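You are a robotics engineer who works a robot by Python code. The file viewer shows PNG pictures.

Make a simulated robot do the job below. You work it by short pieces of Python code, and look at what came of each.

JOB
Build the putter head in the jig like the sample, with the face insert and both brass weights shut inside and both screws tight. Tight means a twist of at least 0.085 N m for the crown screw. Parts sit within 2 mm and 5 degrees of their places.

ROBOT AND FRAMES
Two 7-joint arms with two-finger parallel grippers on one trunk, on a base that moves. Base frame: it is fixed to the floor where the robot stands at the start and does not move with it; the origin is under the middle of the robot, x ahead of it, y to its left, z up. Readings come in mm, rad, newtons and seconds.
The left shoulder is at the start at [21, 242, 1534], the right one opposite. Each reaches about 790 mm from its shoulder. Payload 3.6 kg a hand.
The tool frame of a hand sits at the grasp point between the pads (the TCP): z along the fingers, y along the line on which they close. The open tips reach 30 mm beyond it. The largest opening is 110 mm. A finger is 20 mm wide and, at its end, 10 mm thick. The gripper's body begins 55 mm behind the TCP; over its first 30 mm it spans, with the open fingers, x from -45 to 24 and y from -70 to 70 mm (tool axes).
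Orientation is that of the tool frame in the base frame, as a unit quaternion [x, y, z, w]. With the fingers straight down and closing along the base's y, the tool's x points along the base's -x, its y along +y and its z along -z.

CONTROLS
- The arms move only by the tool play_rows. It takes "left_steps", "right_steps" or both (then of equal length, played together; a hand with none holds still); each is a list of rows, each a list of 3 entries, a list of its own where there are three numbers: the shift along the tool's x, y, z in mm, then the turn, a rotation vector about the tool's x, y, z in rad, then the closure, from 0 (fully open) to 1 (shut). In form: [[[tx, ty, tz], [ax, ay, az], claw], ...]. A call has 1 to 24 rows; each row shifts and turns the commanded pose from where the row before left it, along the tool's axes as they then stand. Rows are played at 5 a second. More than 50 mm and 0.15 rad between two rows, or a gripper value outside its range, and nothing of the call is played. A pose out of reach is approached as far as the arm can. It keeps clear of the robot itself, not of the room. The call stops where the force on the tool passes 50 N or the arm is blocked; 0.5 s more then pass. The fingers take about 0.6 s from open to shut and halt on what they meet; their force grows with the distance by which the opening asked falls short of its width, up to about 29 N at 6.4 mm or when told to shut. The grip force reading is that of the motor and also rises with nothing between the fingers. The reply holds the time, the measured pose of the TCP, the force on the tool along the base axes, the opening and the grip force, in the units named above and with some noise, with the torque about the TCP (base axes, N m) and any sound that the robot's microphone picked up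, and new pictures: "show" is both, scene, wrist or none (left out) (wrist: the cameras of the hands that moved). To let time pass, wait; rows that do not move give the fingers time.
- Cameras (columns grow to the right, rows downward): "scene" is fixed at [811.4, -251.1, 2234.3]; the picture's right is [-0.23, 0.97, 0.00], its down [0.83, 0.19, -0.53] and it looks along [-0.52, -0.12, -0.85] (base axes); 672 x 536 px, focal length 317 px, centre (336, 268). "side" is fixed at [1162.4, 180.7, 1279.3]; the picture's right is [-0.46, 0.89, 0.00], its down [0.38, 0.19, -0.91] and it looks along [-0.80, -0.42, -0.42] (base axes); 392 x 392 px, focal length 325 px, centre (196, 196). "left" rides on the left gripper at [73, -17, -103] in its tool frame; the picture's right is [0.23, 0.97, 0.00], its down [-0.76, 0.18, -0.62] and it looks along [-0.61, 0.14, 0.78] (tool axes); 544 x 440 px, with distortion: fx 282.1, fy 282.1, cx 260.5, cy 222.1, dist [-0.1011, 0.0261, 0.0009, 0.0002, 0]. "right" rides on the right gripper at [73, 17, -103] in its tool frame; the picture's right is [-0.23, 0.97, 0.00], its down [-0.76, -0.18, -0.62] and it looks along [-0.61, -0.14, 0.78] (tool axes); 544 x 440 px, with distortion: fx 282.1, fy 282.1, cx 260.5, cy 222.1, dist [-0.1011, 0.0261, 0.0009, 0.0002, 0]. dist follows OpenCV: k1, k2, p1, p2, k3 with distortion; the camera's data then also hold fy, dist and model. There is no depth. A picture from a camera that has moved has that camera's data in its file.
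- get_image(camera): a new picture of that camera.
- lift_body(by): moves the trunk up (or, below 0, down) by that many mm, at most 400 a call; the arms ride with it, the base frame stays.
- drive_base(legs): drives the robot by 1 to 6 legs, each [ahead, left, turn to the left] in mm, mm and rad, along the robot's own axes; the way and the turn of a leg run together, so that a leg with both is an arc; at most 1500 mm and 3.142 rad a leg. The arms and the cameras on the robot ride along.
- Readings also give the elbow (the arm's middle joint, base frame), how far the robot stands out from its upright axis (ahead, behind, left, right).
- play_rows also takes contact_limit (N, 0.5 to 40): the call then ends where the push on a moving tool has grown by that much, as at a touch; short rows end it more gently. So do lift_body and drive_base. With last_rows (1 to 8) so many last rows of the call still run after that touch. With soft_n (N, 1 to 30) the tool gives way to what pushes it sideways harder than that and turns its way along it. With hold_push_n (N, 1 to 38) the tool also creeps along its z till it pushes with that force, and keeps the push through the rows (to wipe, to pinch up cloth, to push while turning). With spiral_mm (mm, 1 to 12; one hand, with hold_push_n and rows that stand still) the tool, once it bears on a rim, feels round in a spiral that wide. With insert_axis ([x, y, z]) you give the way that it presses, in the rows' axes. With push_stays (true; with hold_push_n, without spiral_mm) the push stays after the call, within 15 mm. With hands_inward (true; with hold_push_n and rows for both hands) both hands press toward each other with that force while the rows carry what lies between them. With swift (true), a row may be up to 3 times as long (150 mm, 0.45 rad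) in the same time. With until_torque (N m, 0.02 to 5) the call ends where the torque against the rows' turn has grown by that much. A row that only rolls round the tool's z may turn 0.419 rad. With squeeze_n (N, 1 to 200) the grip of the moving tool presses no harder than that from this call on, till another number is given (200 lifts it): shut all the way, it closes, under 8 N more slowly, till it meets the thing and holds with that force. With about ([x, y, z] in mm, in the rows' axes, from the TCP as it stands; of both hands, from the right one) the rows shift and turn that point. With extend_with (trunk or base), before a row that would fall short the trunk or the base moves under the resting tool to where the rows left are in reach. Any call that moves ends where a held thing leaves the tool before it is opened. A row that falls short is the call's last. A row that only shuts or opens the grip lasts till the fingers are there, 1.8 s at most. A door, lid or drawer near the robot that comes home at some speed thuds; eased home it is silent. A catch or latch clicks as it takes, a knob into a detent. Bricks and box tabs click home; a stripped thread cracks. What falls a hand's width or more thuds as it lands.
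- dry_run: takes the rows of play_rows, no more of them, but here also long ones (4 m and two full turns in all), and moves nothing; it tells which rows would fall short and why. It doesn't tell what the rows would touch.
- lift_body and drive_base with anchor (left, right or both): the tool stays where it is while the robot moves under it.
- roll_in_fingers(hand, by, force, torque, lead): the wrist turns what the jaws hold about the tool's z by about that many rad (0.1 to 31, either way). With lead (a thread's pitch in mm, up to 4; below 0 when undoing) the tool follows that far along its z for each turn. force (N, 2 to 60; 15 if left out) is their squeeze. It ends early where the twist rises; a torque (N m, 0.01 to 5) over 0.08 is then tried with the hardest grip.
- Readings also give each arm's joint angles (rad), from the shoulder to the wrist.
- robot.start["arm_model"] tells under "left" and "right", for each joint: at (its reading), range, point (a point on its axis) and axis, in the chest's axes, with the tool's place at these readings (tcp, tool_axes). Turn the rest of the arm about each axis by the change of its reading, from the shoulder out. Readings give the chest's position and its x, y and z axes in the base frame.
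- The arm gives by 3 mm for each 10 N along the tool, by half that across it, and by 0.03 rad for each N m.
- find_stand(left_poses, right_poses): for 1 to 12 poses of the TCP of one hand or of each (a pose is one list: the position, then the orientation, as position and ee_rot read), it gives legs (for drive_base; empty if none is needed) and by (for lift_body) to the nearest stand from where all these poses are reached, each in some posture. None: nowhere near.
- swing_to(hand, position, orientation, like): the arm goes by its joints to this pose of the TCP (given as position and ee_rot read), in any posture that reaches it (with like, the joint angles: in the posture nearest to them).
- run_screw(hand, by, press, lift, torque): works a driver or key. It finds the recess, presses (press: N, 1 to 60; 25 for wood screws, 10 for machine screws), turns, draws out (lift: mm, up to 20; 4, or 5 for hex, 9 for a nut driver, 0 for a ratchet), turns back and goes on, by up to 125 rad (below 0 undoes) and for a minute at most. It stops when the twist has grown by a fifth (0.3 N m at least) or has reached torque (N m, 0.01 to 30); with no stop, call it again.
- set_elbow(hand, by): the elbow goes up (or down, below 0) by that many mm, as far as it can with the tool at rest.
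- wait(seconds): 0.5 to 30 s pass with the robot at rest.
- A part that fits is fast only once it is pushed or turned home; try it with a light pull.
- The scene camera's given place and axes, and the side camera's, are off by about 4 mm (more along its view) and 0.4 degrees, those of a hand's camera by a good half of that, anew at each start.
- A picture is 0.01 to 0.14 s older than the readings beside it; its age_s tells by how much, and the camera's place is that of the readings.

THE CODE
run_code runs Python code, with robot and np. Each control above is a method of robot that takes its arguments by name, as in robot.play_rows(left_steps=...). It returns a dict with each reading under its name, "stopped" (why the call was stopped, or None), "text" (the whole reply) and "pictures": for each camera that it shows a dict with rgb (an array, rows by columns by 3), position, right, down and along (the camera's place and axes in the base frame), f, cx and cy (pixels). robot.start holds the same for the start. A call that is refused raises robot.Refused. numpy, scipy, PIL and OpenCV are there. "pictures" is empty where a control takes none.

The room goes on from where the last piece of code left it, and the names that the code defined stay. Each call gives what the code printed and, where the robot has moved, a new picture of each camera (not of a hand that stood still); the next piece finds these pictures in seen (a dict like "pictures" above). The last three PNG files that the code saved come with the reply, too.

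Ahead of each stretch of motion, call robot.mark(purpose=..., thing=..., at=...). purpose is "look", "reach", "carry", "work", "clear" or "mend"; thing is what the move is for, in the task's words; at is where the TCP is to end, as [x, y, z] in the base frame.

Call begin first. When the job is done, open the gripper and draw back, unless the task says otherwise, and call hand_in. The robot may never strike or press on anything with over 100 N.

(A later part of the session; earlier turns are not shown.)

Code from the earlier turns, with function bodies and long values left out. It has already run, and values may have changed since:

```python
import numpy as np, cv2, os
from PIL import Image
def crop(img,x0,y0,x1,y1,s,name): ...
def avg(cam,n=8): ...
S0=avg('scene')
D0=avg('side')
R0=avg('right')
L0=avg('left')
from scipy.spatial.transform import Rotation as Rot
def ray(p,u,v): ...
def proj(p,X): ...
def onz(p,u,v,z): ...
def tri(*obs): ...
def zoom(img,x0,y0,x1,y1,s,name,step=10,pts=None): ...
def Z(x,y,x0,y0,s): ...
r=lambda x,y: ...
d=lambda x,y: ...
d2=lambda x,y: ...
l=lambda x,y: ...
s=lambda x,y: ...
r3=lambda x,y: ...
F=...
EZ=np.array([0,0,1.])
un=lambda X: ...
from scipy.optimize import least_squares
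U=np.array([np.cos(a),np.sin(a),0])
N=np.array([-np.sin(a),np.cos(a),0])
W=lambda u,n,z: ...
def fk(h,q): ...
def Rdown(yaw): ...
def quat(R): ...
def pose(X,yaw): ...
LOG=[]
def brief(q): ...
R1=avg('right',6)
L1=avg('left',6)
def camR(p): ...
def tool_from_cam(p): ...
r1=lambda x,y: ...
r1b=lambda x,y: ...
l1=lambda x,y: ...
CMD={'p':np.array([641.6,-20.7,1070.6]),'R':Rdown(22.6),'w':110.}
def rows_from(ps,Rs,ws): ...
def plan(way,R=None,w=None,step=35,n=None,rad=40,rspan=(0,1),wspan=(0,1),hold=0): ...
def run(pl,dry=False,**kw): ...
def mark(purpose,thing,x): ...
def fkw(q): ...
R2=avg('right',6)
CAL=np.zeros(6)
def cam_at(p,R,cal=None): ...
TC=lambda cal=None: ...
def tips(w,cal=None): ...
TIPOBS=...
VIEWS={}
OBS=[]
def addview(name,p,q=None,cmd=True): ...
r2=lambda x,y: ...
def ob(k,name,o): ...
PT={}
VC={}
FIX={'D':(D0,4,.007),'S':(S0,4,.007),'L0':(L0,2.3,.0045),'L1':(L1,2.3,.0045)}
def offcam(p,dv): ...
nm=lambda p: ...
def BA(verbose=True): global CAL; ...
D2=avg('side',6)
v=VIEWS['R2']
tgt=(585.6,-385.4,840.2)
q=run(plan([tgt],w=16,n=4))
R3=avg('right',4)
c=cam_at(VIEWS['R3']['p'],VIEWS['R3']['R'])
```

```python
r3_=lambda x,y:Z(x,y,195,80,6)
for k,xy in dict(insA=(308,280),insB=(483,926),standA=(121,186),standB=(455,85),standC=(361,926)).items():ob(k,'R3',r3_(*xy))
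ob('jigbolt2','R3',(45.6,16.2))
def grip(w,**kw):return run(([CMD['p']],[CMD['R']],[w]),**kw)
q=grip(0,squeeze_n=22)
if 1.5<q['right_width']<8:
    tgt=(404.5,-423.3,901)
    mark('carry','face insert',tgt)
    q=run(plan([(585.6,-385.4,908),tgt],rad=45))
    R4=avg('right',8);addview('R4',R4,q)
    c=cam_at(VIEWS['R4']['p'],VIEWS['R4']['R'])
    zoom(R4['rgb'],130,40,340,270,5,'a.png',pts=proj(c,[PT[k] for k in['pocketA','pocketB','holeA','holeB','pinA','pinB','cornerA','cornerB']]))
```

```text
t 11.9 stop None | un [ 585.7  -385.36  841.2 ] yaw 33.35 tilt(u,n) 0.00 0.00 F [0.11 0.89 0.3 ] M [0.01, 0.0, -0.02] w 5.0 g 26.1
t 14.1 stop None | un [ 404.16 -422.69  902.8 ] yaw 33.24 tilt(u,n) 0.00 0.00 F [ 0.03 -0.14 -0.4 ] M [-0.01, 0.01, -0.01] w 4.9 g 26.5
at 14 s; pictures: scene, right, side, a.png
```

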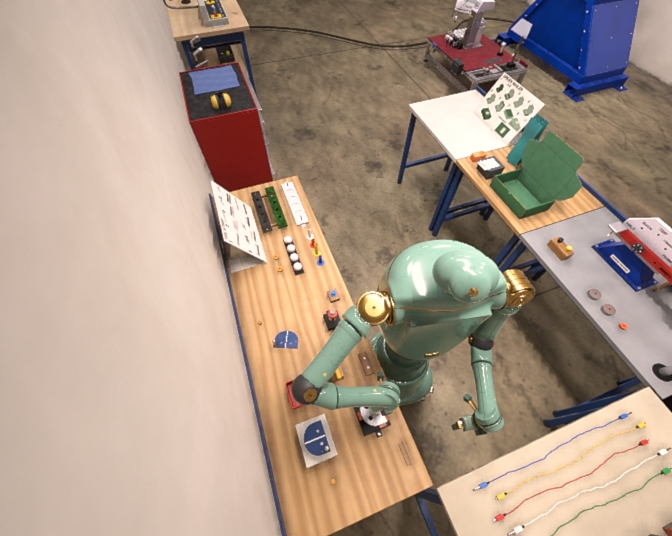

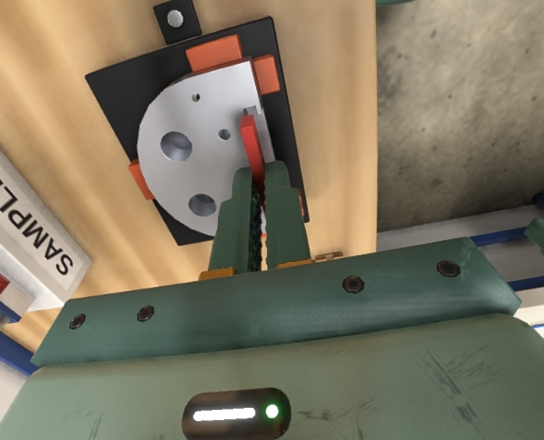

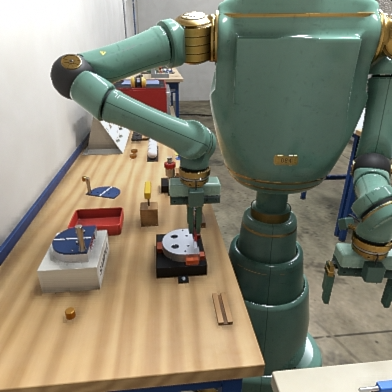

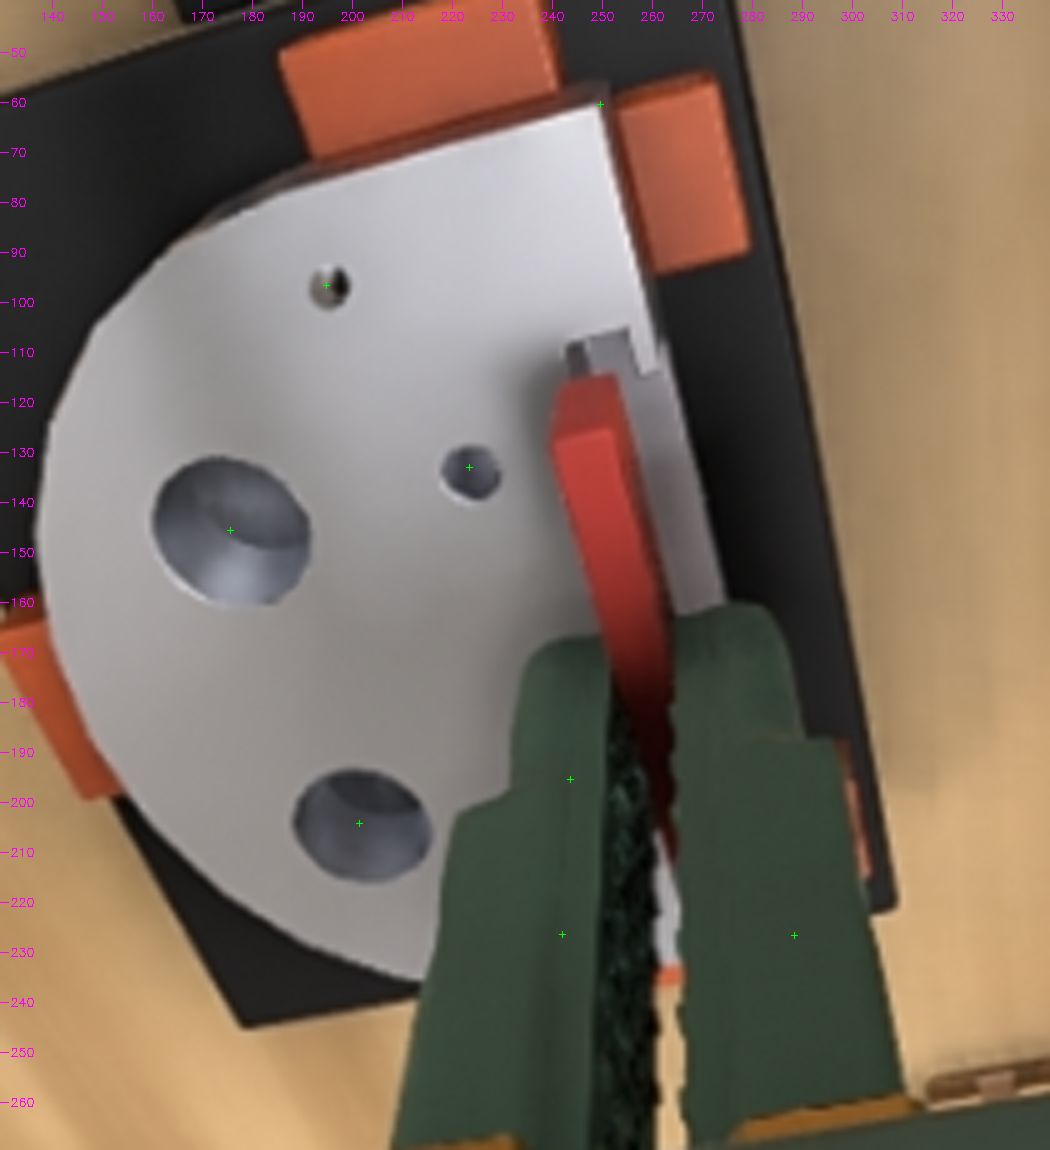

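```python
r4=lambda x,y:Z(x,y,130,40,5)
for k,xy in dict(pocketA=(232,532),pocketB=(363,826),holeA=(472,473),cornerA=(599,103),jigfar=(242,1029)).items():ob(k,'R4',r4(*xy))
ob('jigbolt','R4',(175,18))
BA(['pocketA','pocketB','holeA','holeB','cornerA','insA','insB','R3','R4'])
zoom(R4['rgb'],230,95,280,140,20,'a.png',5)
ZB=np.mean([PT[k][2] for k in ['pocketA','pocketB','holeA','cornerA']]);print(ZB)
for k,xy in dict(s1=(562,344),s2=(628,326),s3=(639,377),s4=(661,370),c=(599,103),pl=(152,520),pr=(311,540),pin=(330,287),hl=(441,472),hr=(502,474)).items():print(k,un(onz(VC['R4'],*r4(*xy),ZB)))
v=VIEWS['R3'];zi=(v['Rf'].T@(PT['insA']-v['pf']));print(zi,v['Rf'].T@(PT['insB']-v['pf']))
for k,xy in dict(tl=(551,438),tr=(611,425)).items():print(k,onz(TC(),*r4(*xy),zi[2]))
for h in (16,17,18,19):print(h,onz(TC(),*r4(563,383),zi[2]+h),onz(TC(),*r4(616,372),zi[2]+h))
print(un(VIEWS['R4']['pf']),un(CMD['p']))
```

```text
cal [ 2.48 -0.21 -0.6 ] [0.11 0.01 0.04] sd [0.39 0.32 0.67] [0.11 0.1  0.08] pad [ 9.81  0.87 30.02] rms 0.54 max 2.5
cornerA [ 348.67 -416.54  848.99] [0.48 0.38 1.07]
holeA [ 382.5  -440.51  849.47] [0.55 0.38 1.05]
holeB [ 426.43 -440.59  849.11] [0.54 0.44 1.05]
insA [ 551.97 -385.48  817.93] [0.51 0.33 1.14]
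insB [ 618.4  -385.6   817.74] [0.64 0.41 1.04]
pocketA [ 382.57 -470.44  849.52] [0.6  0.42 1.07]
pocketB [ 426.73 -470.45  849.05] [0.56 0.38 0.97]
R3 [ 0.17  0.05 -0.95] [ 0.05 -0.01  0.01]
R4 [ 0.01 -0.06  0.05] [ 0.   -0.    0.01]
849.2569564305895
s1 [ 370.97 -426.55  849.26]
s2 [ 370.77 -419.09  849.26]
s3 [ 376.45 -419.25  849.26]
s4 [ 376.26 -416.71  849.26]
c [ 348.58 -416.55  849.26]
pl [ 378.85 -479.24  849.26]
pr [ 385.95 -461.69  849.26]
pin [ 359.06 -449.07  849.26]
hl [ 381.72 -443.98  849.26]
hr [ 383.63 -437.22  849.26]
[33.67 -0.1  21.91] [-32.75  -0.15  22.15]
tl [33.83 -2.85 21.91]
tr [33.74  2.74 21.91]
16 [33.71 -2.66 37.91] [33.55  2.76 37.91]
17 [33.41 -2.8  38.91] [33.26  2.66 38.91]
18 [33.12 -2.94 39.91] [32.96  2.56 39.91]
19 [32.82 -3.07 40.91] [32.67  2.46 40.91]
[ 404.41 -422.9   902.34] [ 404.5 -423.3  901. ]
at 14 s; pictures: a.png
```

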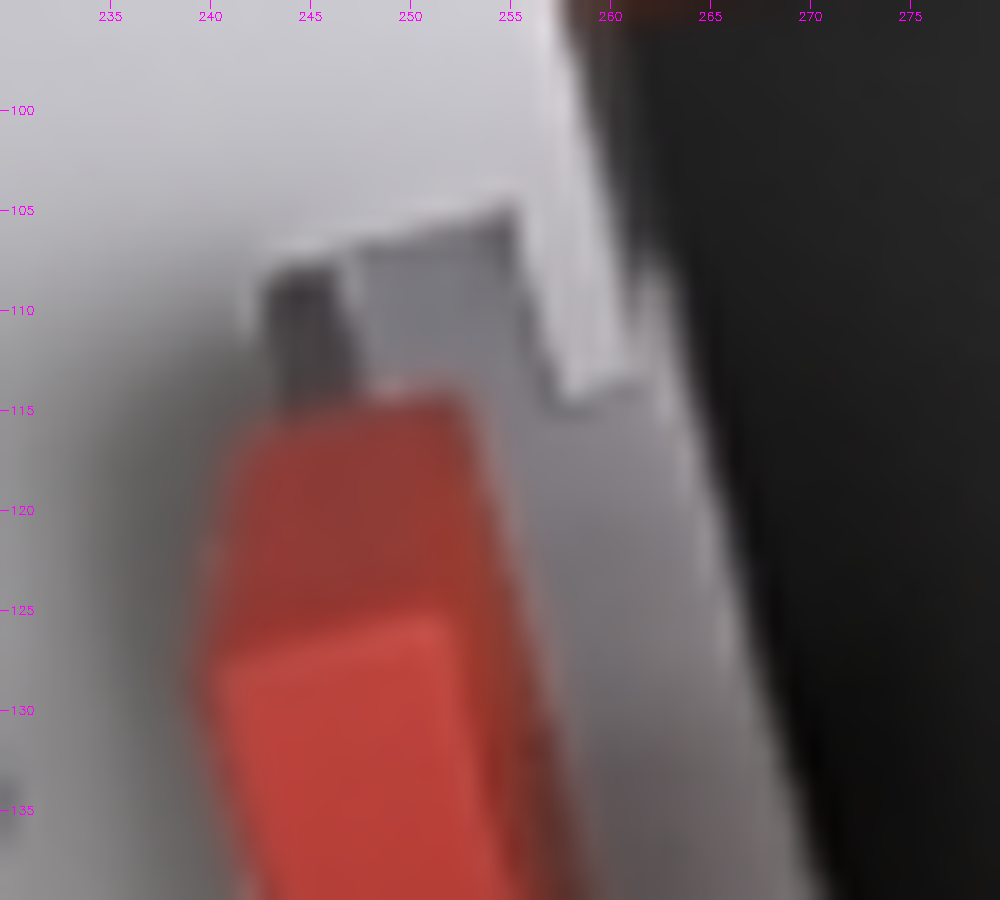

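```python
def rel(du,dn,dz):return tuple(un(CMD['p'])+[du,dn,dz])
mark('carry','face insert',(405.3,-422.8,880.3))
q=run(plan([rel(.8,.1,-12.5)],n=2))
R5=avg('right',6);addview('R5',R5,q)
c=cam_at(VIEWS['R5']['p'],VIEWS['R5']['R'])
zoom(R5['rgb'],140,55,290,240,6,'a.png',pts=proj(c,[PT[k] for k in['pocketA','pocketB','holeA','cornerA']]))
zoom(R5['rgb'],230,95,280,140,20,'b.png',5)
```

```text
t 14.9 stop None | un [ 404.91 -421.75  889.5 ] yaw 33.35 tilt(u,n) 0.00 0.00 F [ 0.56 -0.61  0.4 ] M [0.0, 0.01, -0.03] w 4.9 g 26.7
at 15 s; pictures: scene, right, side, a.png, b.png
```

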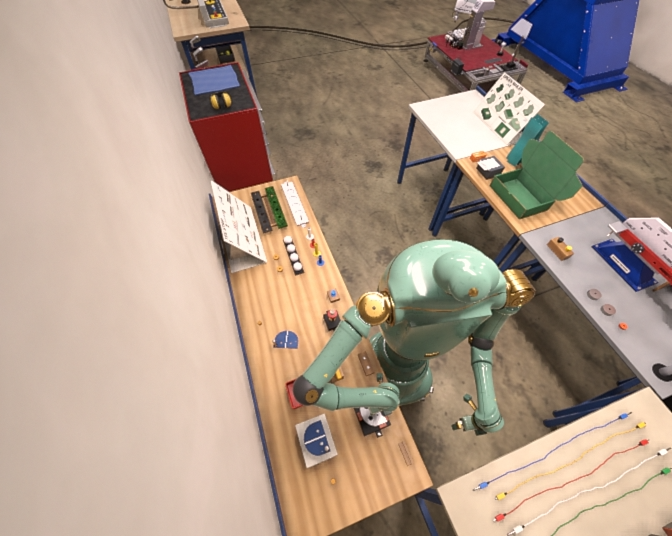

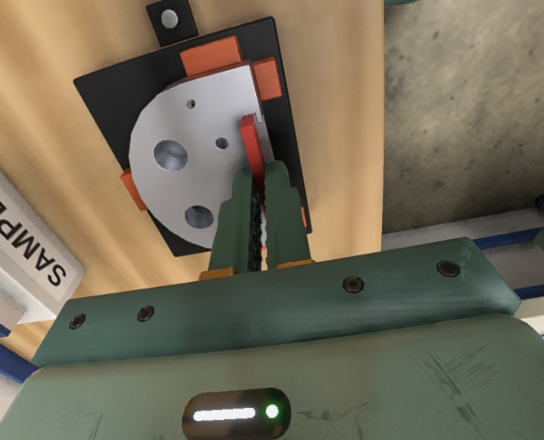

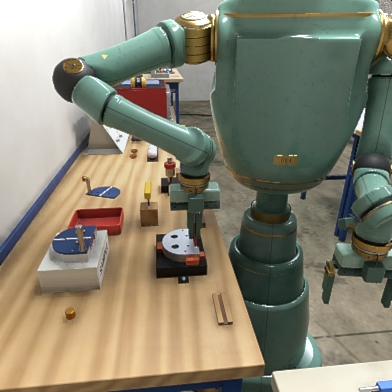

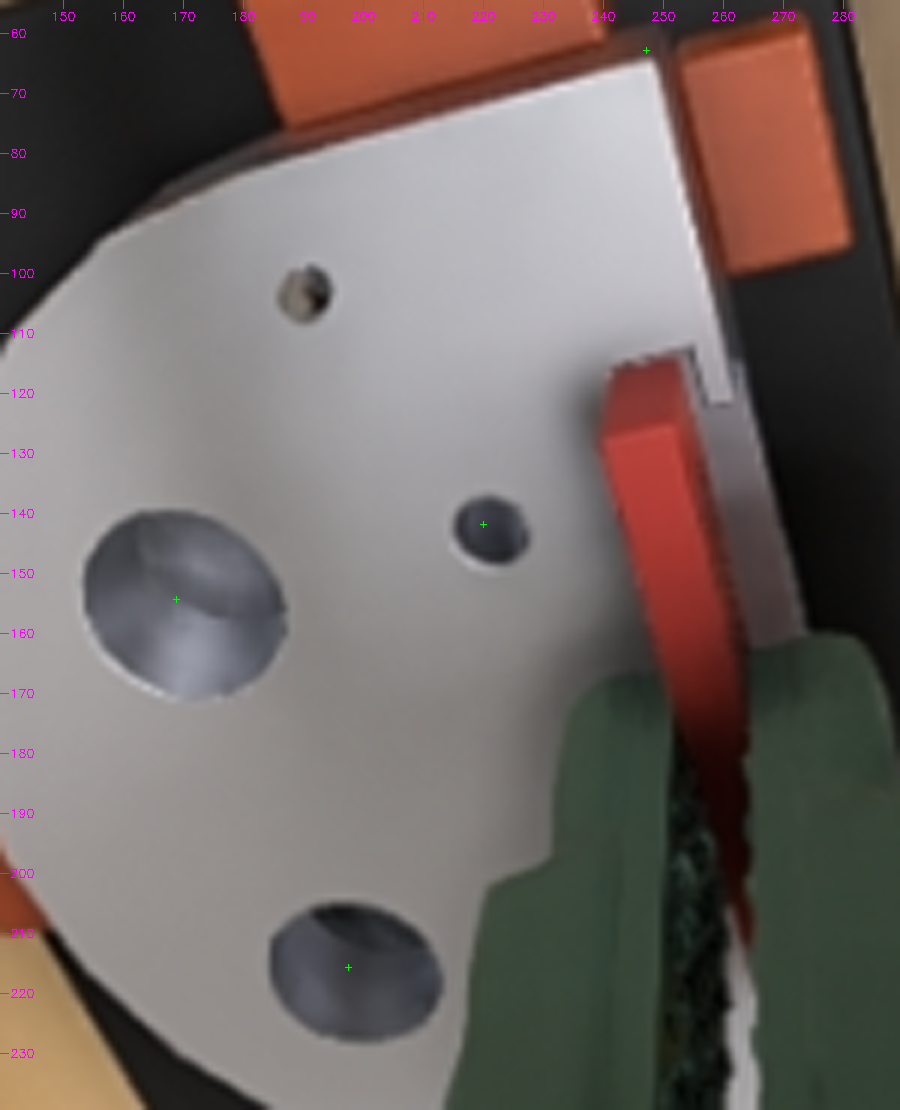

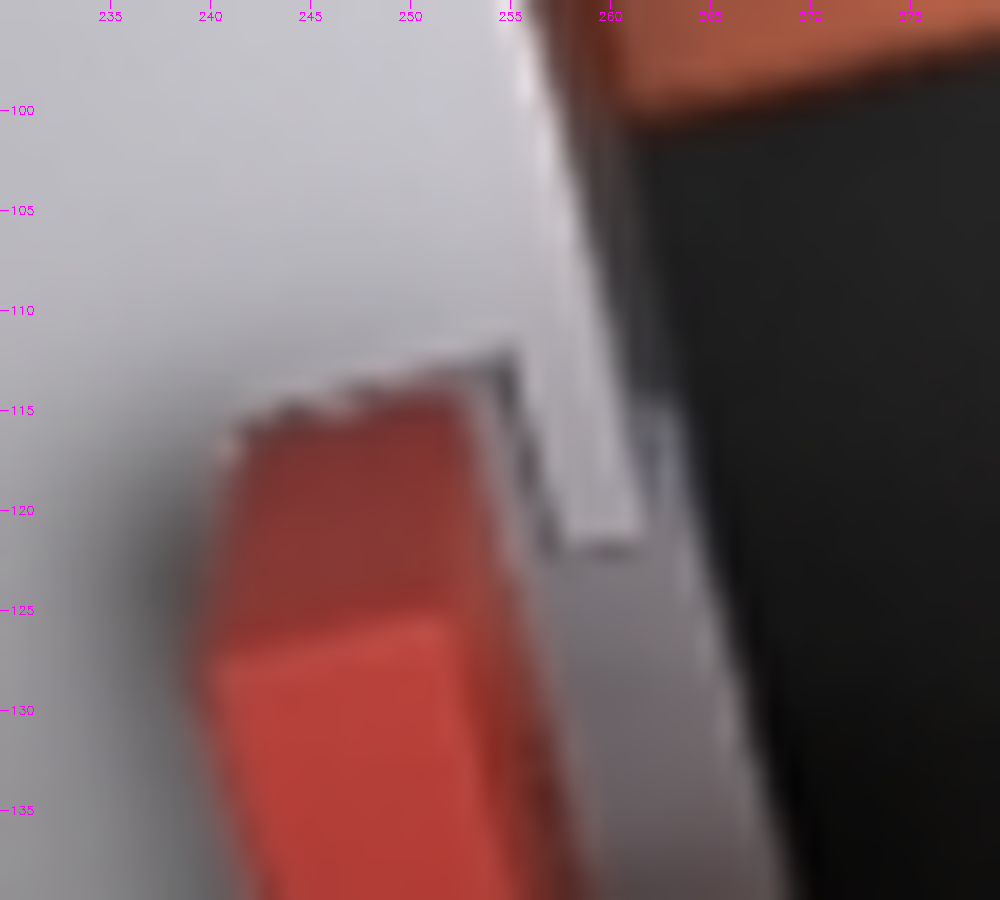

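```python
r5=lambda x,y:Z(x,y,140,55,6)
for k,xy in dict(pocketA=(185,604),pocketB=(356,972),holeA=(491,530),cornerA=(652,58)).items():ob(k,'R5',r5(*xy))
BA(['R5']);v=VIEWS['R5'];print(un(v['pf']))
ZB=np.mean([PT[k][2] for k in ['pocketA','pocketB','holeA','cornerA']]);print(ZB)
for xy in [(228,424),(520,350),(557,554)]:print(un(onz(VC['R5'],*Z(*xy,230,95,20),ZB)))
for xy in [(198,665),(445,612)]:print('ins',un(onz(VC['R5'],*Z(*xy,230,95,20),v['pf'][2]-22)))
p0=CMD['p']+W(.25,.3,0)
q=run(([p0+EZ*z for z in(-.7,-3,-6,-9.3)],[CMD['R']]*4,[0]*4),contact_limit=4)
R6=avg('right',4);zoom(R6['rgb'],200,75,320,240,6,'a.png')
```

```text
cal [ 2.54 -0.25 -0.63] [ 0.09 -0.01  0.05] sd [0.39 0.32 0.67] [0.11 0.1  0.08] pad [ 9.81  0.88 30.02] rms 0.54 max 2.5
R5 [-0.45 -0.33  0.04] [-0.01  0.   -0.03]
[ 404.8  -422.8   889.14]
849.4191990523036
[ 371.17 -426.26  849.42]
[ 371.08 -418.62  849.42]
[ 376.37 -418.96  849.42]
ins [ 371.18 -425.86  867.14]
ins [ 371.29 -420.09  867.14]
t 16.1 stop stopped in row 4 (right hand): the force on the tool changed by as much as was asked; the commanded pose now lies on the row's line, as far along as the tool got | un [ 404.94 -422.61  886.9 ] yaw 33.24 tilt(u,n) 0.08 -0.14 F [ 1.53 -1.13  2.4 ] M [-0.01, 0.01, 0.01] w 4.9 g 26.9
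t: 16.1
left_position: [542.3, 235.2, 818.4]
left_ee_rot: [-0.195, 0.981, 0.0, 0.0]
left_wrist_force: [-0.5, -0.4, -0.4]
left_moment: [0.01, -0.02, 0.03]
left_width: 110.0
left_grasp_force: 0.1
left_joint angles: [0.215, -0.031, -0.326, 1.597, 0.777, -2.171, 1.089]
left_elbow: [252.3, 219.2, 988.9]
right_position: [570.7, -129.9, 886.9]
right_ee_rot: [-0.286, 0.958, -0.001, 0.001]
right_wrist_force: [1.9, -0.1, 2.4]
right_moment: [-0.01, 0.01, 0.01]
right_width: 4.9
right_grasp_force: 26.9
right_joint angles: [1.283, 0.918, -2.019, 2.227, -2.63, 1.384, -2.222]
right_elbow: [630.6, -382.7, 1209.1]
right joints allow a turn about the tool's z of: [5.585, -1.222]
trunk travel left (down, up): [-407.0, 356.0]
robot x, y, heading: [228.5, -35.9, 0.39]
stands out: [449.0, 313.0, 297.0, 545.0]
chest position: [253.7, -25.3, 1292.8]
chest axes: [[0.9216, 0.3818, -0.0693], [-0.3827, 0.9239, 0.0001], [0.064, 0.0265, 0.9976]]
stopped in row 4 (right hand): the force on the tool changed by as much as was asked; the commanded pose now lies on the row's line, as far along as the tool got
at 16 s; pictures: scene, side, a.png
```

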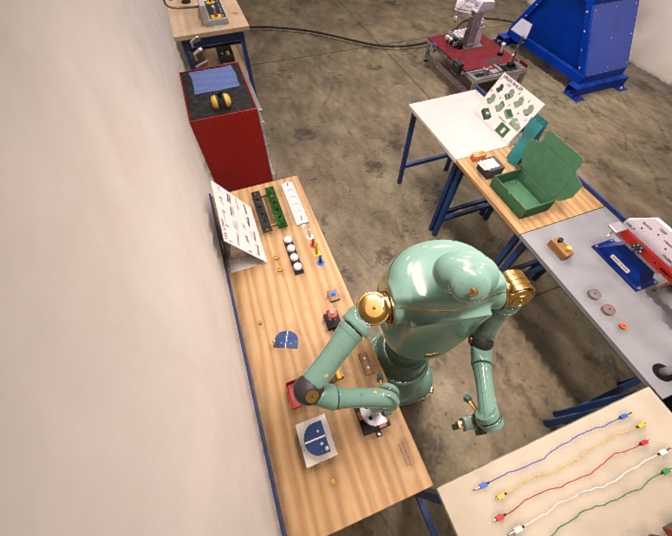

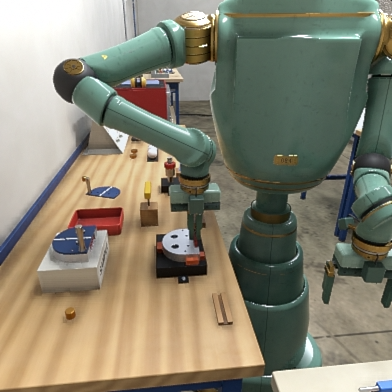

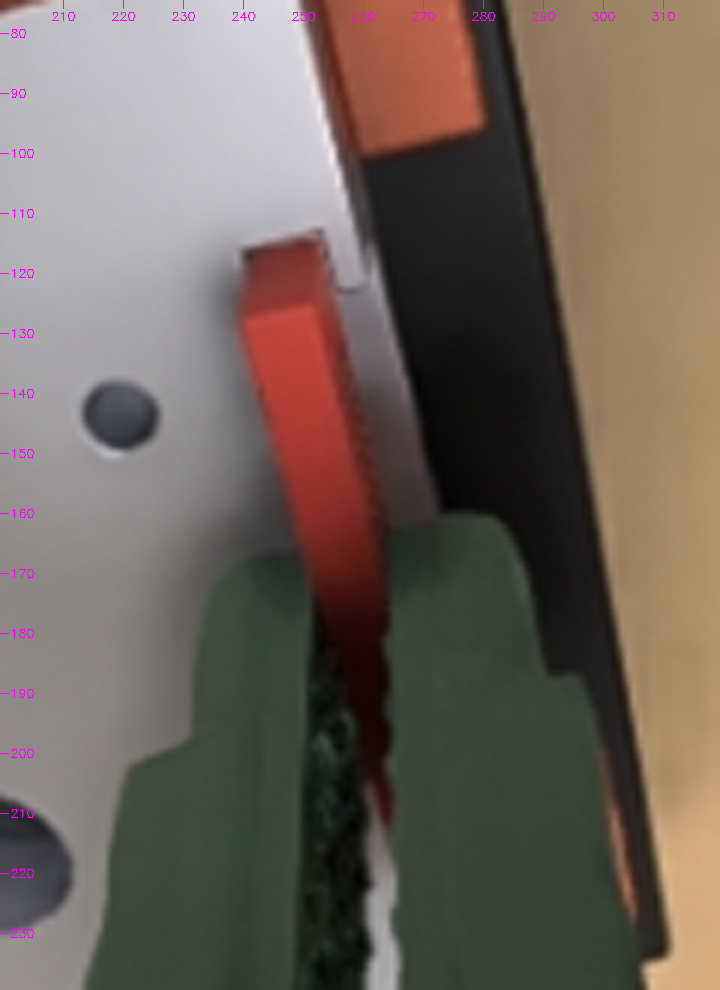

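```python
def still(t=.5):
    q=robot.wait(seconds=t);brief(q);print('  M(un)',un(np.array(q['right_moment']))*1000,[ (k,v) for k,v in q.items() if 'mean' in k]);return q
q=still(.6);print(q['text'])
R6=avg('right',8)
a_=[cv2.resize(x['rgb'][105:135,232:267],None,fx=16,fy=16,interpolation=cv2.INTER_CUBIC) for x in (R5,R6)]
Image.fromarray(np.hstack(a_)).save('a.png')
def track(A,B,uv,guess=None,h=9):
    ga=cv2.cvtColor(A['rgb'],cv2.COLOR_RGB2GRAY).astype(np.float32);gb=cv2.cvtColor(B['rgb'],cv2.COLOR_RGB2GRAY).astype(np.float32)
    T=cv2.getRectSubPix(ga,(2*h+1,2*h+1),tuple(map(float,uv)));g=np.array(uv if guess is None else guess,float)
    M=np.array([[1,0,g[0]-h],[0,1,g[1]-h]],np.float32)
    cc,M=cv2.findTransformECC(T,gb,M,cv2.MOTION_TRANSLATION,(3,100,1e-6),None,3)
    return M@np.array([h,h,1.]),cc
addview('R6',R6,q,False)
for k,n_,uv in list(OBS):
    if n_=='R5':
        t_,cc=track(R5,R6,uv,h=20 if k=='pocketA' else 14 if k=='pocketB' else 9);print(k,t_-uv,cc);ob(k,'R6',t_)
print('ins',track(R5,R6,(246,127),h=4))
BA(['R5','R6']);print(un(VIEWS['R5']['pf']),un(VIEWS['R6']['pf']))
```

```text
t 16.7 stop None | un [ 404.8  -422.63  886.8 ] yaw 33.24 tilt(u,n) 0.08 -0.14 F [ 1.14 -0.27  1.2 ] M [-0.01, 0.02, 0.03] w 4.9 g 26.6
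  M(un) [ 2.66 22.2  30.  ] [('left_mean force', [0.12, -0.14, -0.27]), ('right_mean force', [0.44, 0.77, 1.07])]
t: 16.7
left_position: [542.4, 235.1, 818.4]
left_ee_rot: [-0.195, 0.981, 0.0, 0.0]
left_wrist_force: [-0.4, -0.5, 0.4]
left_mean force: [0.12, -0.14, -0.27]
left_moment: [-0.01, 0.0, -0.01]
left_width: 110.0
left_grasp_force: 0.0
left_joint angles: [0.215, -0.031, -0.326, 1.597, 0.777, -2.171, 1.089]
left_elbow: [252.3, 219.2, 988.9]
right_position: [570.6, -130.0, 886.8]
right_ee_rot: [-0.286, 0.958, -0.001, 0.001]
right_wrist_force: [1.1, 0.4, 1.2]
right_mean force: [0.44, 0.77, 1.07]
right_moment: [-0.01, 0.02, 0.03]
right_width: 4.9
right_grasp_force: 26.6
right_joint angles: [1.283, 0.918, -2.019, 2.227, -2.628, 1.384, -2.222]
right_elbow: [630.6, -382.7, 1209.1]
trunk travel left (down, up): [-407.0, 356.0]
robot x, y, heading: [228.5, -35.9, 0.39]
stands out: [449.0, 313.0, 297.0, 545.0]
chest position: [253.8, -25.2, 1292.8]
chest axes: [[0.9216, 0.3818, -0.0693], [-0.3827, 0.9239, 0.0], [0.0641, 0.0265, 0.9976]]
pocketA [-2.59  1.03] 0.9619998139971994
pocketB [-1.74  1.83] 0.9937570415532269
holeA [-1.9   0.86] 0.9935923642168071
cornerA [-1.67 -0.14] 0.9985862246818181
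ins (array([245.9 , 127.06]), 0.997767523642195)
cal [ 2.54 -0.26 -0.65] [ 0.08 -0.01  0.05] sd [0.39 0.32 0.66] [0.11 0.1  0.08] pad [ 9.81  0.89 30.02] rms 0.53 max 2.5
R5 [-0.48 -0.28  0.03] [-0.01  0.   -0.01]
R6 [ 0.08 -0.18  0.05] [-0.01  0.   -0.03]
[ 404.77 -422.74  889.13] [ 405.27 -422.2   886.94]
at 17 s; pictures: scene, side, a.png
```

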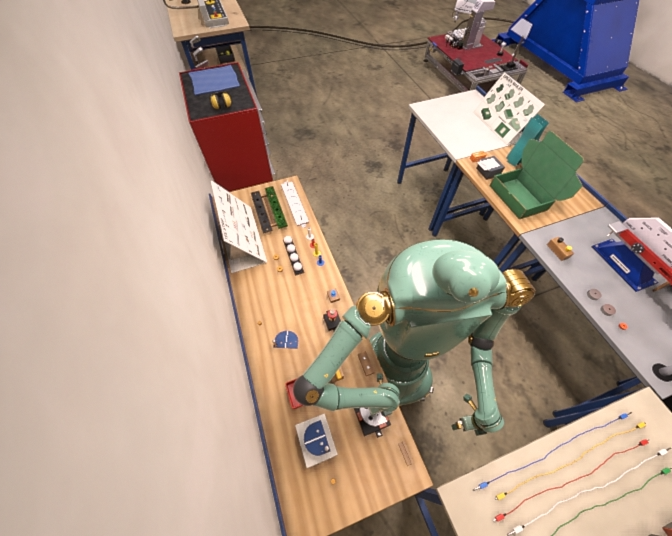

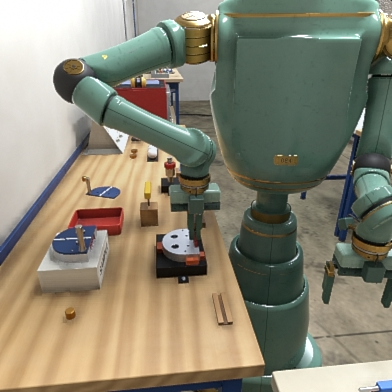

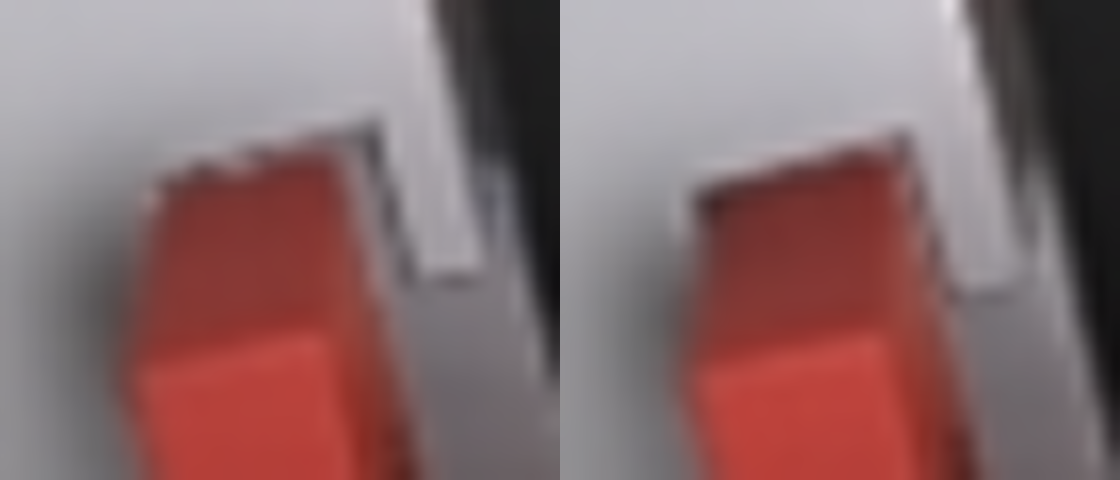

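```python
CMD['p']=p0+EZ*(-2.2)
p0=CMD['p']+W(.5,-.1,0)
q=run(([p0+EZ*z for z in(.3,-1.2,-4,-6.6)],[CMD['R']]*4,[0]*4),contact_limit=4)
R7=avg('right',4);zoom(R7['rgb'],200,75,320,240,6,'a.png')
```

```text
t 17.9 stop stopped in row 3 (right hand): the force on the tool changed by as much as was asked; the commanded pose now lies on the row's line, as far along as the tool got | un [ 405.24 -421.97  888.  ] yaw 33.24 tilt(u,n) 0.08 -0.14 F [-0.17  0.83 -0.7 ] M [-0.02, -0.01, -0.02] w 4.9 g 26.8
t: 17.9
left_position: [542.3, 235.1, 818.4]
left_ee_rot: [-0.195, 0.981, 0.0, 0.0]
left_wrist_force: [-0.7, 0.3, 0.5]
left_moment: [-0.01, -0.04, 0.01]
left_width: 110.0
left_grasp_force: 0.2
left_joint angles: [0.215, -0.031, -0.326, 1.597, 0.777, -2.171, 1.089]
left_elbow: [252.3, 219.2, 988.9]
right_position: [570.6, -129.2, 888.0]
right_ee_rot: [-0.286, 0.958, -0.001, 0.001]
right_wrist_force: [-0.6, 0.6, -0.7]
right_moment: [-0.02, -0.01, -0.02]
right_width: 4.9
right_grasp_force: 26.8
right_joint angles: [1.283, 0.915, -2.018, 2.225, -2.628, 1.386, -2.22]
right_elbow: [630.6, -382.7, 1209.1]
right joints allow a turn about the tool's z of: [5.585, -1.222]
trunk travel left (down, up): [-407.0, 356.0]
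robot x, y, heading: [228.5, -35.9, 0.39]
stands out: [449.0, 313.0, 297.0, 544.0]
chest position: [253.7, -25.3, 1292.8]
chest axes: [[0.9217, 0.3818, -0.0693], [-0.3827, 0.9239, 0.0001], [0.064, 0.0264, 0.9976]]
stopped in row 3 (right hand): the force on the tool changed by as much as was asked; the commanded pose now lies on the row's line, as far along as the tool got
at 18 s; pictures: scene, side, a.png
```

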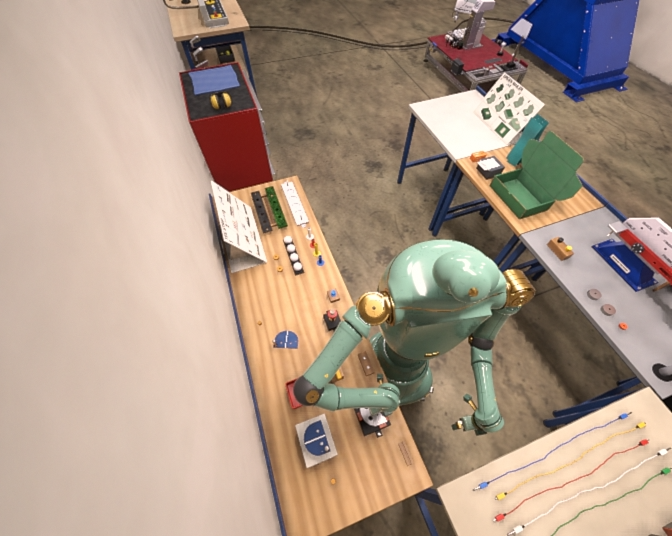

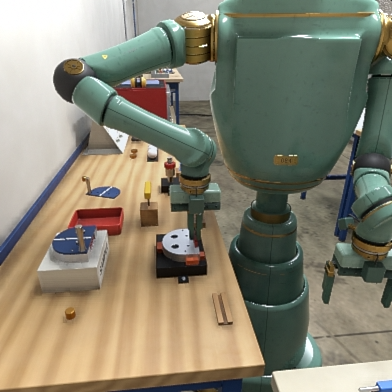

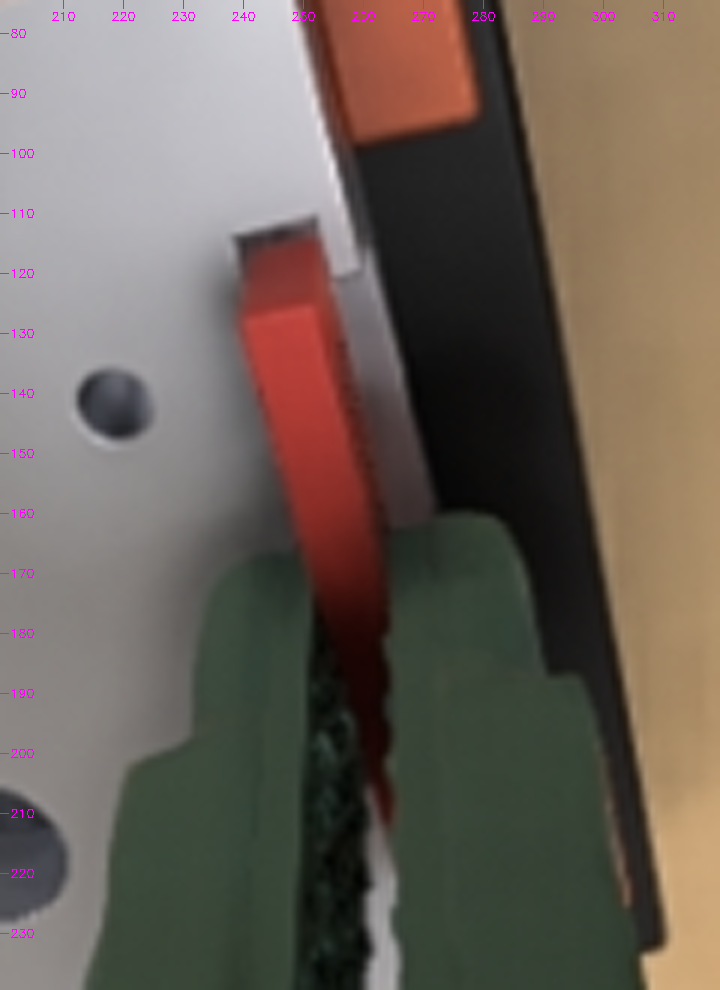

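```python
R7=avg('right',8)
def pnp(obs,v,sr=.0012):
    def f(x):
        c=cam_at(v['p']+x[:3],Rot.from_rotvec(x[3:]).as_matrix()@v['R'])
        return np.concatenate([(proj(c,PT[k])[0]-uv)/.25 for k,uv in obs]+[x[:3]/.6,x[3:]/sr])
    x=least_squares(f,np.zeros(6),x_scale='jac').x
    return v['p']+x[:3],Rot.from_rotvec(x[3:]).as_matrix()@v['R']
addview('R7',R7,q,False)
for k,n_,uv in list(OBS):
    if n_=='R6':
        t_,cc=track(R6,R7,uv,h=20 if k=='pocketA' else 14 if k=='pocketB' else 9);print(k,t_-uv,cc);ob(k,'R7',t_)
BA(['R5','R6','R7'])
for n_ in ['R4','R5','R6','R7']:
    v=VIEWS[n_];print(n_,un(v['pf']),'near',un(v['pf']+v['Rf']@[33.5,-.1,38]),'far',un(v['pf']+v['Rf']@[-32.8,-.1,38]))
a_=[cv2.resize(x['rgb'][105:135,232:267],None,fx=12,fy=12,interpolation=cv2.INTER_CUBIC) for x in (R5,R6,R7)]
Image.fromarray(np.hstack(a_)).save('a.png')
def rect(c,img,u0,u1,n0,n1,z,s,name=None,step=5):
    uu,nn=np.meshgrid(np.arange(u0,u1,1/s),np.arange(n0,n1,1/s),indexing='ij')
    X=uu[...,None]*U+nn[...,None]*N+z*EZ;m=proj(c,X.reshape(-1,3)).reshape(*uu.shape,2).astype(np.float32)
    o=cv2.remap(img,m[...,0],m[...,1],cv2.INTER_CUBIC)
    for x in range(int(n0//step+1)*step,int(n1),step):
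        X=int((x-n0)*s);cv2.line(o,(X,0),(X,8),(255,0,255),1);cv2.putText(o,str(x),(X-16,20),0,.35,(255,0,255),1)
    for y in range(int(u0//step+1)*step,int(u1),step):
        Y=int((y-u0)*s);cv2.line(o,(0,Y),(8,Y),(255,0,255),1);cv2.putText(o,str(y),(10,Y+4),0,.35,(255,0,255),1)
    if name:Image.fromarray(o).save(name)
    return o
ZB=np.mean([PT[k][2] for k in ['pocketA','pocketB','holeA','cornerA']]);print(ZB)
Image.fromarray(np.hstack([rect(VC[n_],im['rgb'],360,450,-435,-408,ZB,10) for n_,im in [('R0',R0),('R1',R1),('R4',R4),('R7',R7)]]+[rect(VC['R7'],R7['rgb'],360,450,-435,-408,VIEWS['R7']['pf'][2]-22,10)])).save('b.png')
```

```text
pocketA [-1.01 -1.63] 0.9562954010314332
pocketB [-0.97 -1.65] 0.9805724503453255
holeA [-1.19 -1.8 ] 0.9889141409927068
cornerA [-1.32 -2.55] 0.9975165505757668
cal [ 2.48 -0.24 -0.66] [0.08 0.01 0.07] sd [0.38 0.31 0.66] [0.11 0.1  0.08] pad [ 9.8   0.88 30.02] rms 0.54 max 2.4
R5 [-0.67 -0.25 -0.02] [-0.01  0.01 -0.01]
R6 [-0.11 -0.15 -0.01] [-0.01  0.   -0.02]
R7 [ 0.87 -0.24  0.22] [ 0.   -0.02 -0.02]
R4 [ 404.4  -422.72  902.26] near [ 370.88 -422.75  864.28] far [ 437.18 -422.93  864.25]
R5 [ 404.58 -422.72  889.08] near [ 371.01 -422.8   851.14] far [ 437.31 -422.98  851.02]
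R6 [ 405.09 -422.18  886.88] near [ 371.52 -422.23  848.94] far [ 437.82 -422.31  848.83]
R7 [ 406.1  -421.85  887.14] near [ 372.57 -421.92  849.16] far [ 438.87 -422.04  849.11]
849.2705030239488
at 18 s; pictures: a.png, b.png
```

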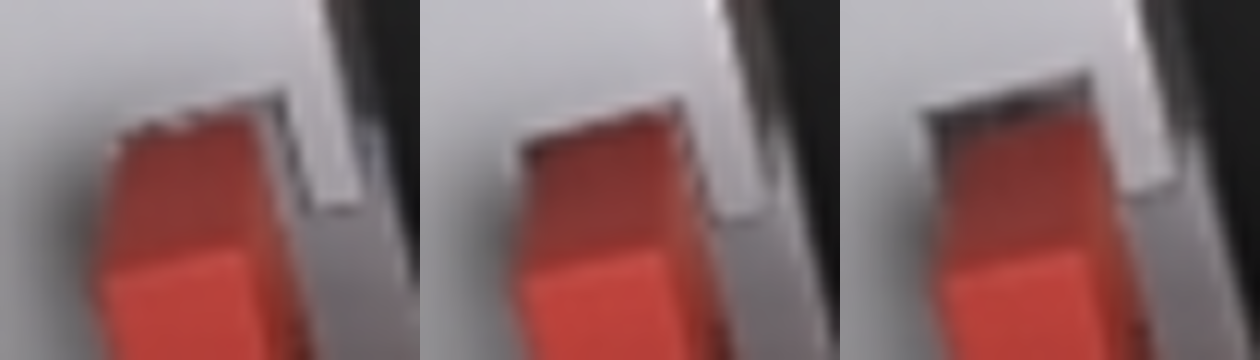

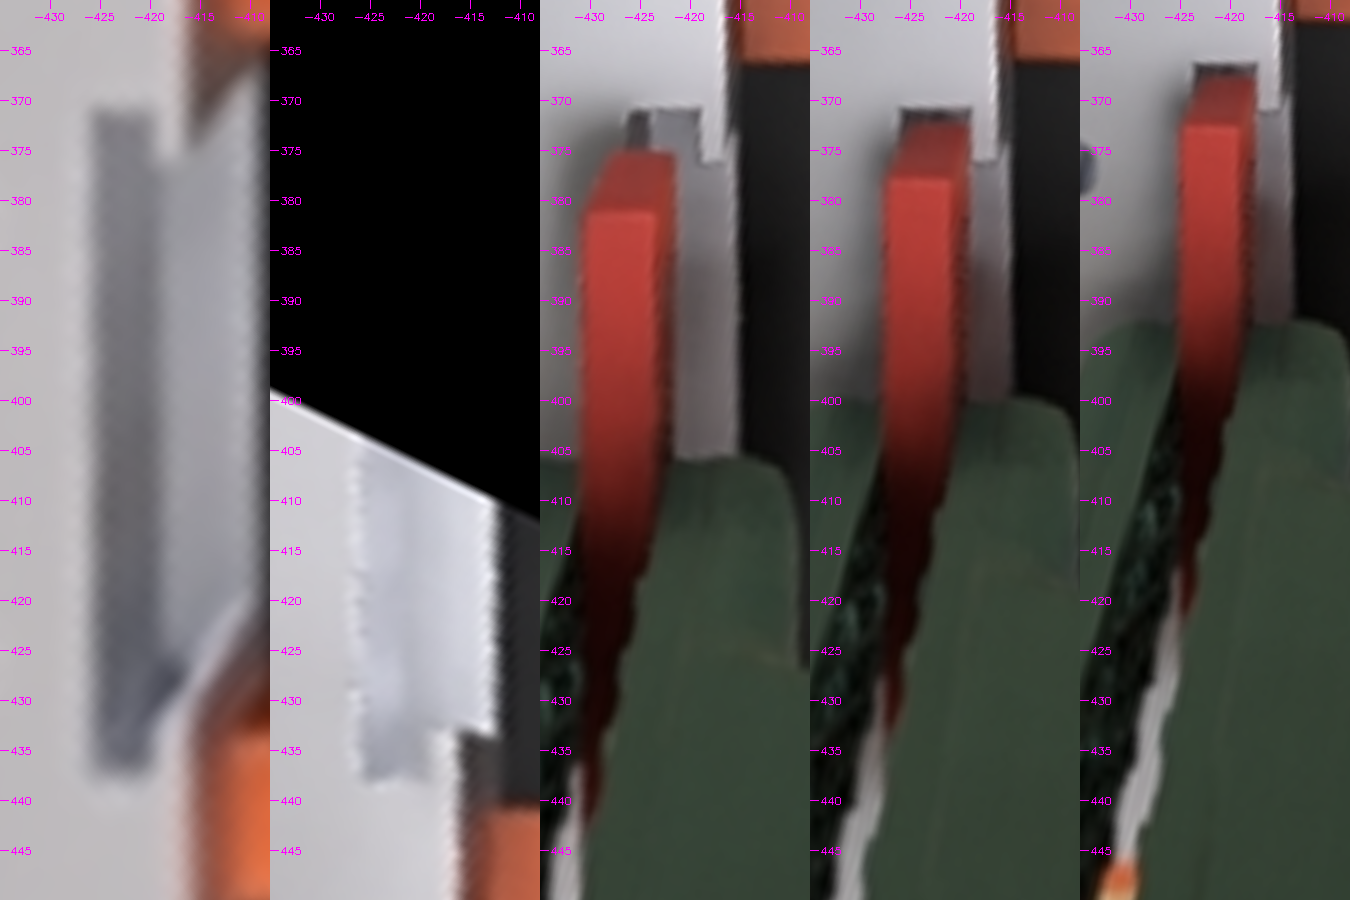

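```python
CMD['p']=p0+EZ*0
def locate(name,ref,q,keys=None,n=4):
    im=avg('right',n);addview(name,im,q,False);v=VIEWS[name];o=[]
    for k,n_,uv in list(OBS):
        if n_==ref and k in PT and (keys is None or k in keys):
            g=proj(cam_at(v['p'],v['R']),PT[k])[0]
            try:t_,cc=track(VIEWS[ref]['img'],im,uv,g,h=20 if k=='pocketA' else 14 if k=='pocketB' else 9)
            except cv2.error:continue
            if cc>.85:o.append((k,t_))
    v['pf'],v['Rf']=pnp(o,v);VC[name]=cam_at(v['pf'],v['Rf']);print(name,len(o),un(v['pf']));return v
q=run(plan([rel(-1.0,-.6,.3)],n=1))
v=locate('R8','R7',q);print('near',un(v['pf']+v['Rf']@[33.5,-.1,38]),'far',un(v['pf']+v['Rf']@[-32.8,-.1,38]))
rect(VC['R8'],v['img']['rgb'],360,400,-435,-408,ZB,20,'a.png');
```

```text
t 18.3 stop None | un [ 405.91 -422.05  885.8 ] yaw 33.24 tilt(u,n) 0.11 -0.03 F [0.38 1.31 0.4 ] M [0.02, 0.03, 0.01] w 4.9 g 26.4
R8 4 [ 405.76 -421.99  886.82]
near [ 372.3  -422.04  848.79] far [ 438.6  -422.16  848.86]
at 18 s; pictures: scene, side, a.png
```

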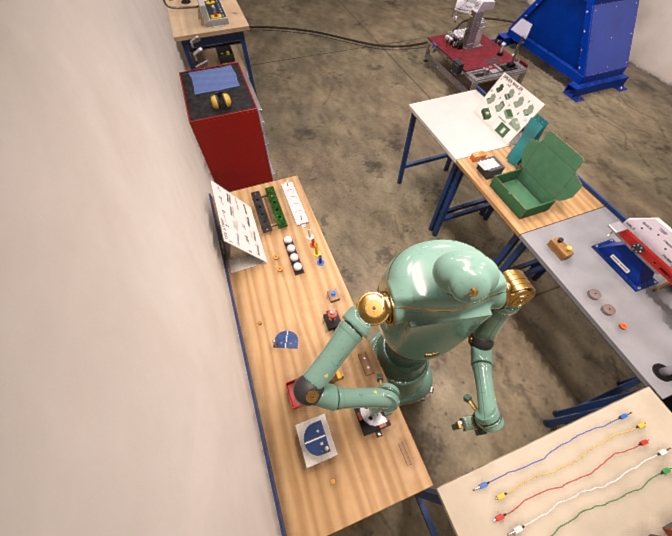

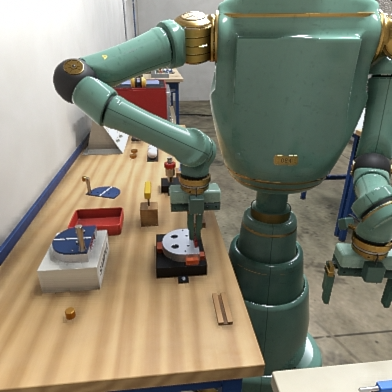

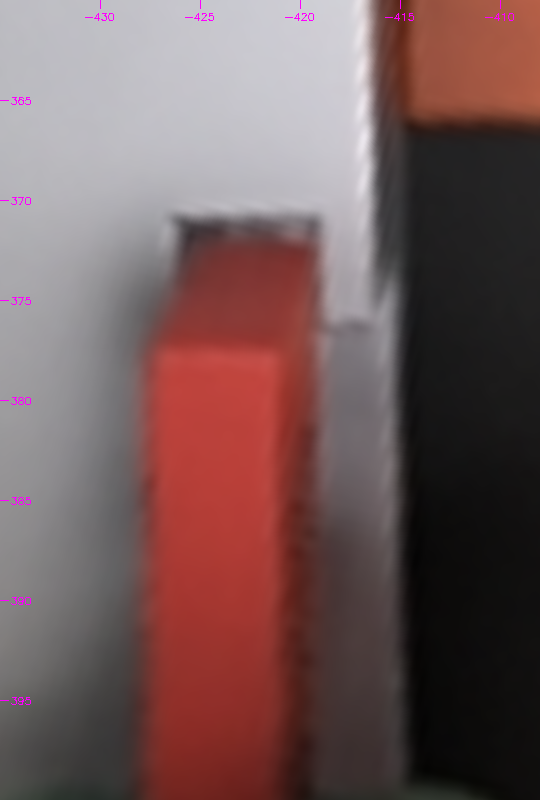

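```python
q=run(plan([rel(0,-.1,1.0)],n=1,hold=1))
v=locate('R9','R7',q);print('near',un(v['pf']+v['Rf']@[33.5,-.1,38]),'far',un(v['pf']+v['Rf']@[-32.8,-.1,38]))
rect(VC['R9'],v['img']['rgb'],360,400,-435,-408,ZB,20,'a.png');
```

```text
t 18.7 stop None | un [ 405.55 -422.77  888.6 ] yaw 33.24 tilt(u,n) 0.08 -0.14 F [-0.41 -0.45 -0.4 ] M [0.01, -0.01, 0.0] w 4.9 g 26.0
R9 4 [ 404.89 -423.17  888.01]
near [ 371.38 -423.28  850.02] far [ 437.68 -423.41  850.01]
at 19 s; pictures: scene, side, a.png
```

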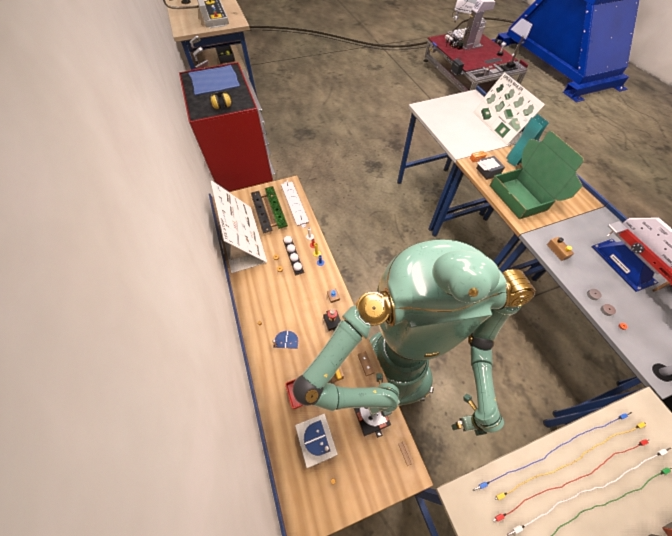

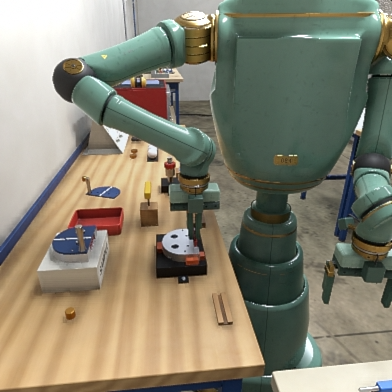

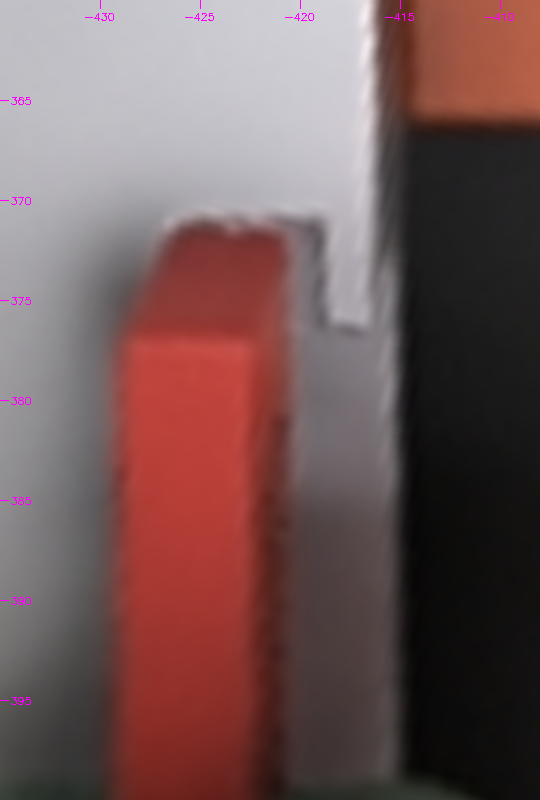

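```python
def run(pl,dry=False,**kw):
    rows=rows_from(*pl)
    if dry:
        print(len(rows),robot.dry_run(right_steps=rows)['text']);return
    q=robot.play_rows(right_steps=rows,**kw);brief(q)
    CMD.update(p=pl[0][-1].copy(),R=pl[1][-1].copy(),w=pl[2][-1])
    if q['stopped'] or 'hold_push_n' in kw or 'soft_n' in kw:
        CMD['p'][2]=q['right_position'][2]
    extra(q);return q
def extra(q):
    for ln in q['text'].split('\n'):
        if not ln.startswith(('t:','left','right_','trunk','robot x','stands','chest','right joints')) or 'right_mean' in ln:print('   ',ln)
p0=CMD['p']+W(.15,.35,0)
q=run(([p0+EZ*z for z in(-.5,-1.2,-2.2,-4.5,-7.6)],[CMD['R']]*5,[0]*5),contact_limit=5)
v=locate('R10','R7',q);print('near',un(v['pf']+v['Rf']@[33.5,-.1,38]),'far',un(v['pf']+v['Rf']@[-32.8,-.1,38]))
rect(VC['R10'],v['img']['rgb'],360,400,-435,-408,ZB,20,'a.png');
```

```text
t 20.2 stop stopped in row 5 (right hand): the force on the tool changed by as much as was asked; the commanded pose now lies on the row's line, as far along as the tool got | un [ 405.08 -423.66  887.5 ] yaw 33.14 tilt(u,n) 0.19 -0.18 F [0.36 0.   2.  ] M [0.02, -0.07, 0.0] w 4.9 g 26.5
    stopped in row 5 (right hand): the force on the tool changed by as much as was asked; the commanded pose now lies on the row's line, as far along as the tool got
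R10 4 [ 405.82 -422.68  886.85]
near [ 372.35 -422.81  848.83] far [ 438.65 -422.9   848.87]
at 20 s; pictures: scene, side, a.png
```

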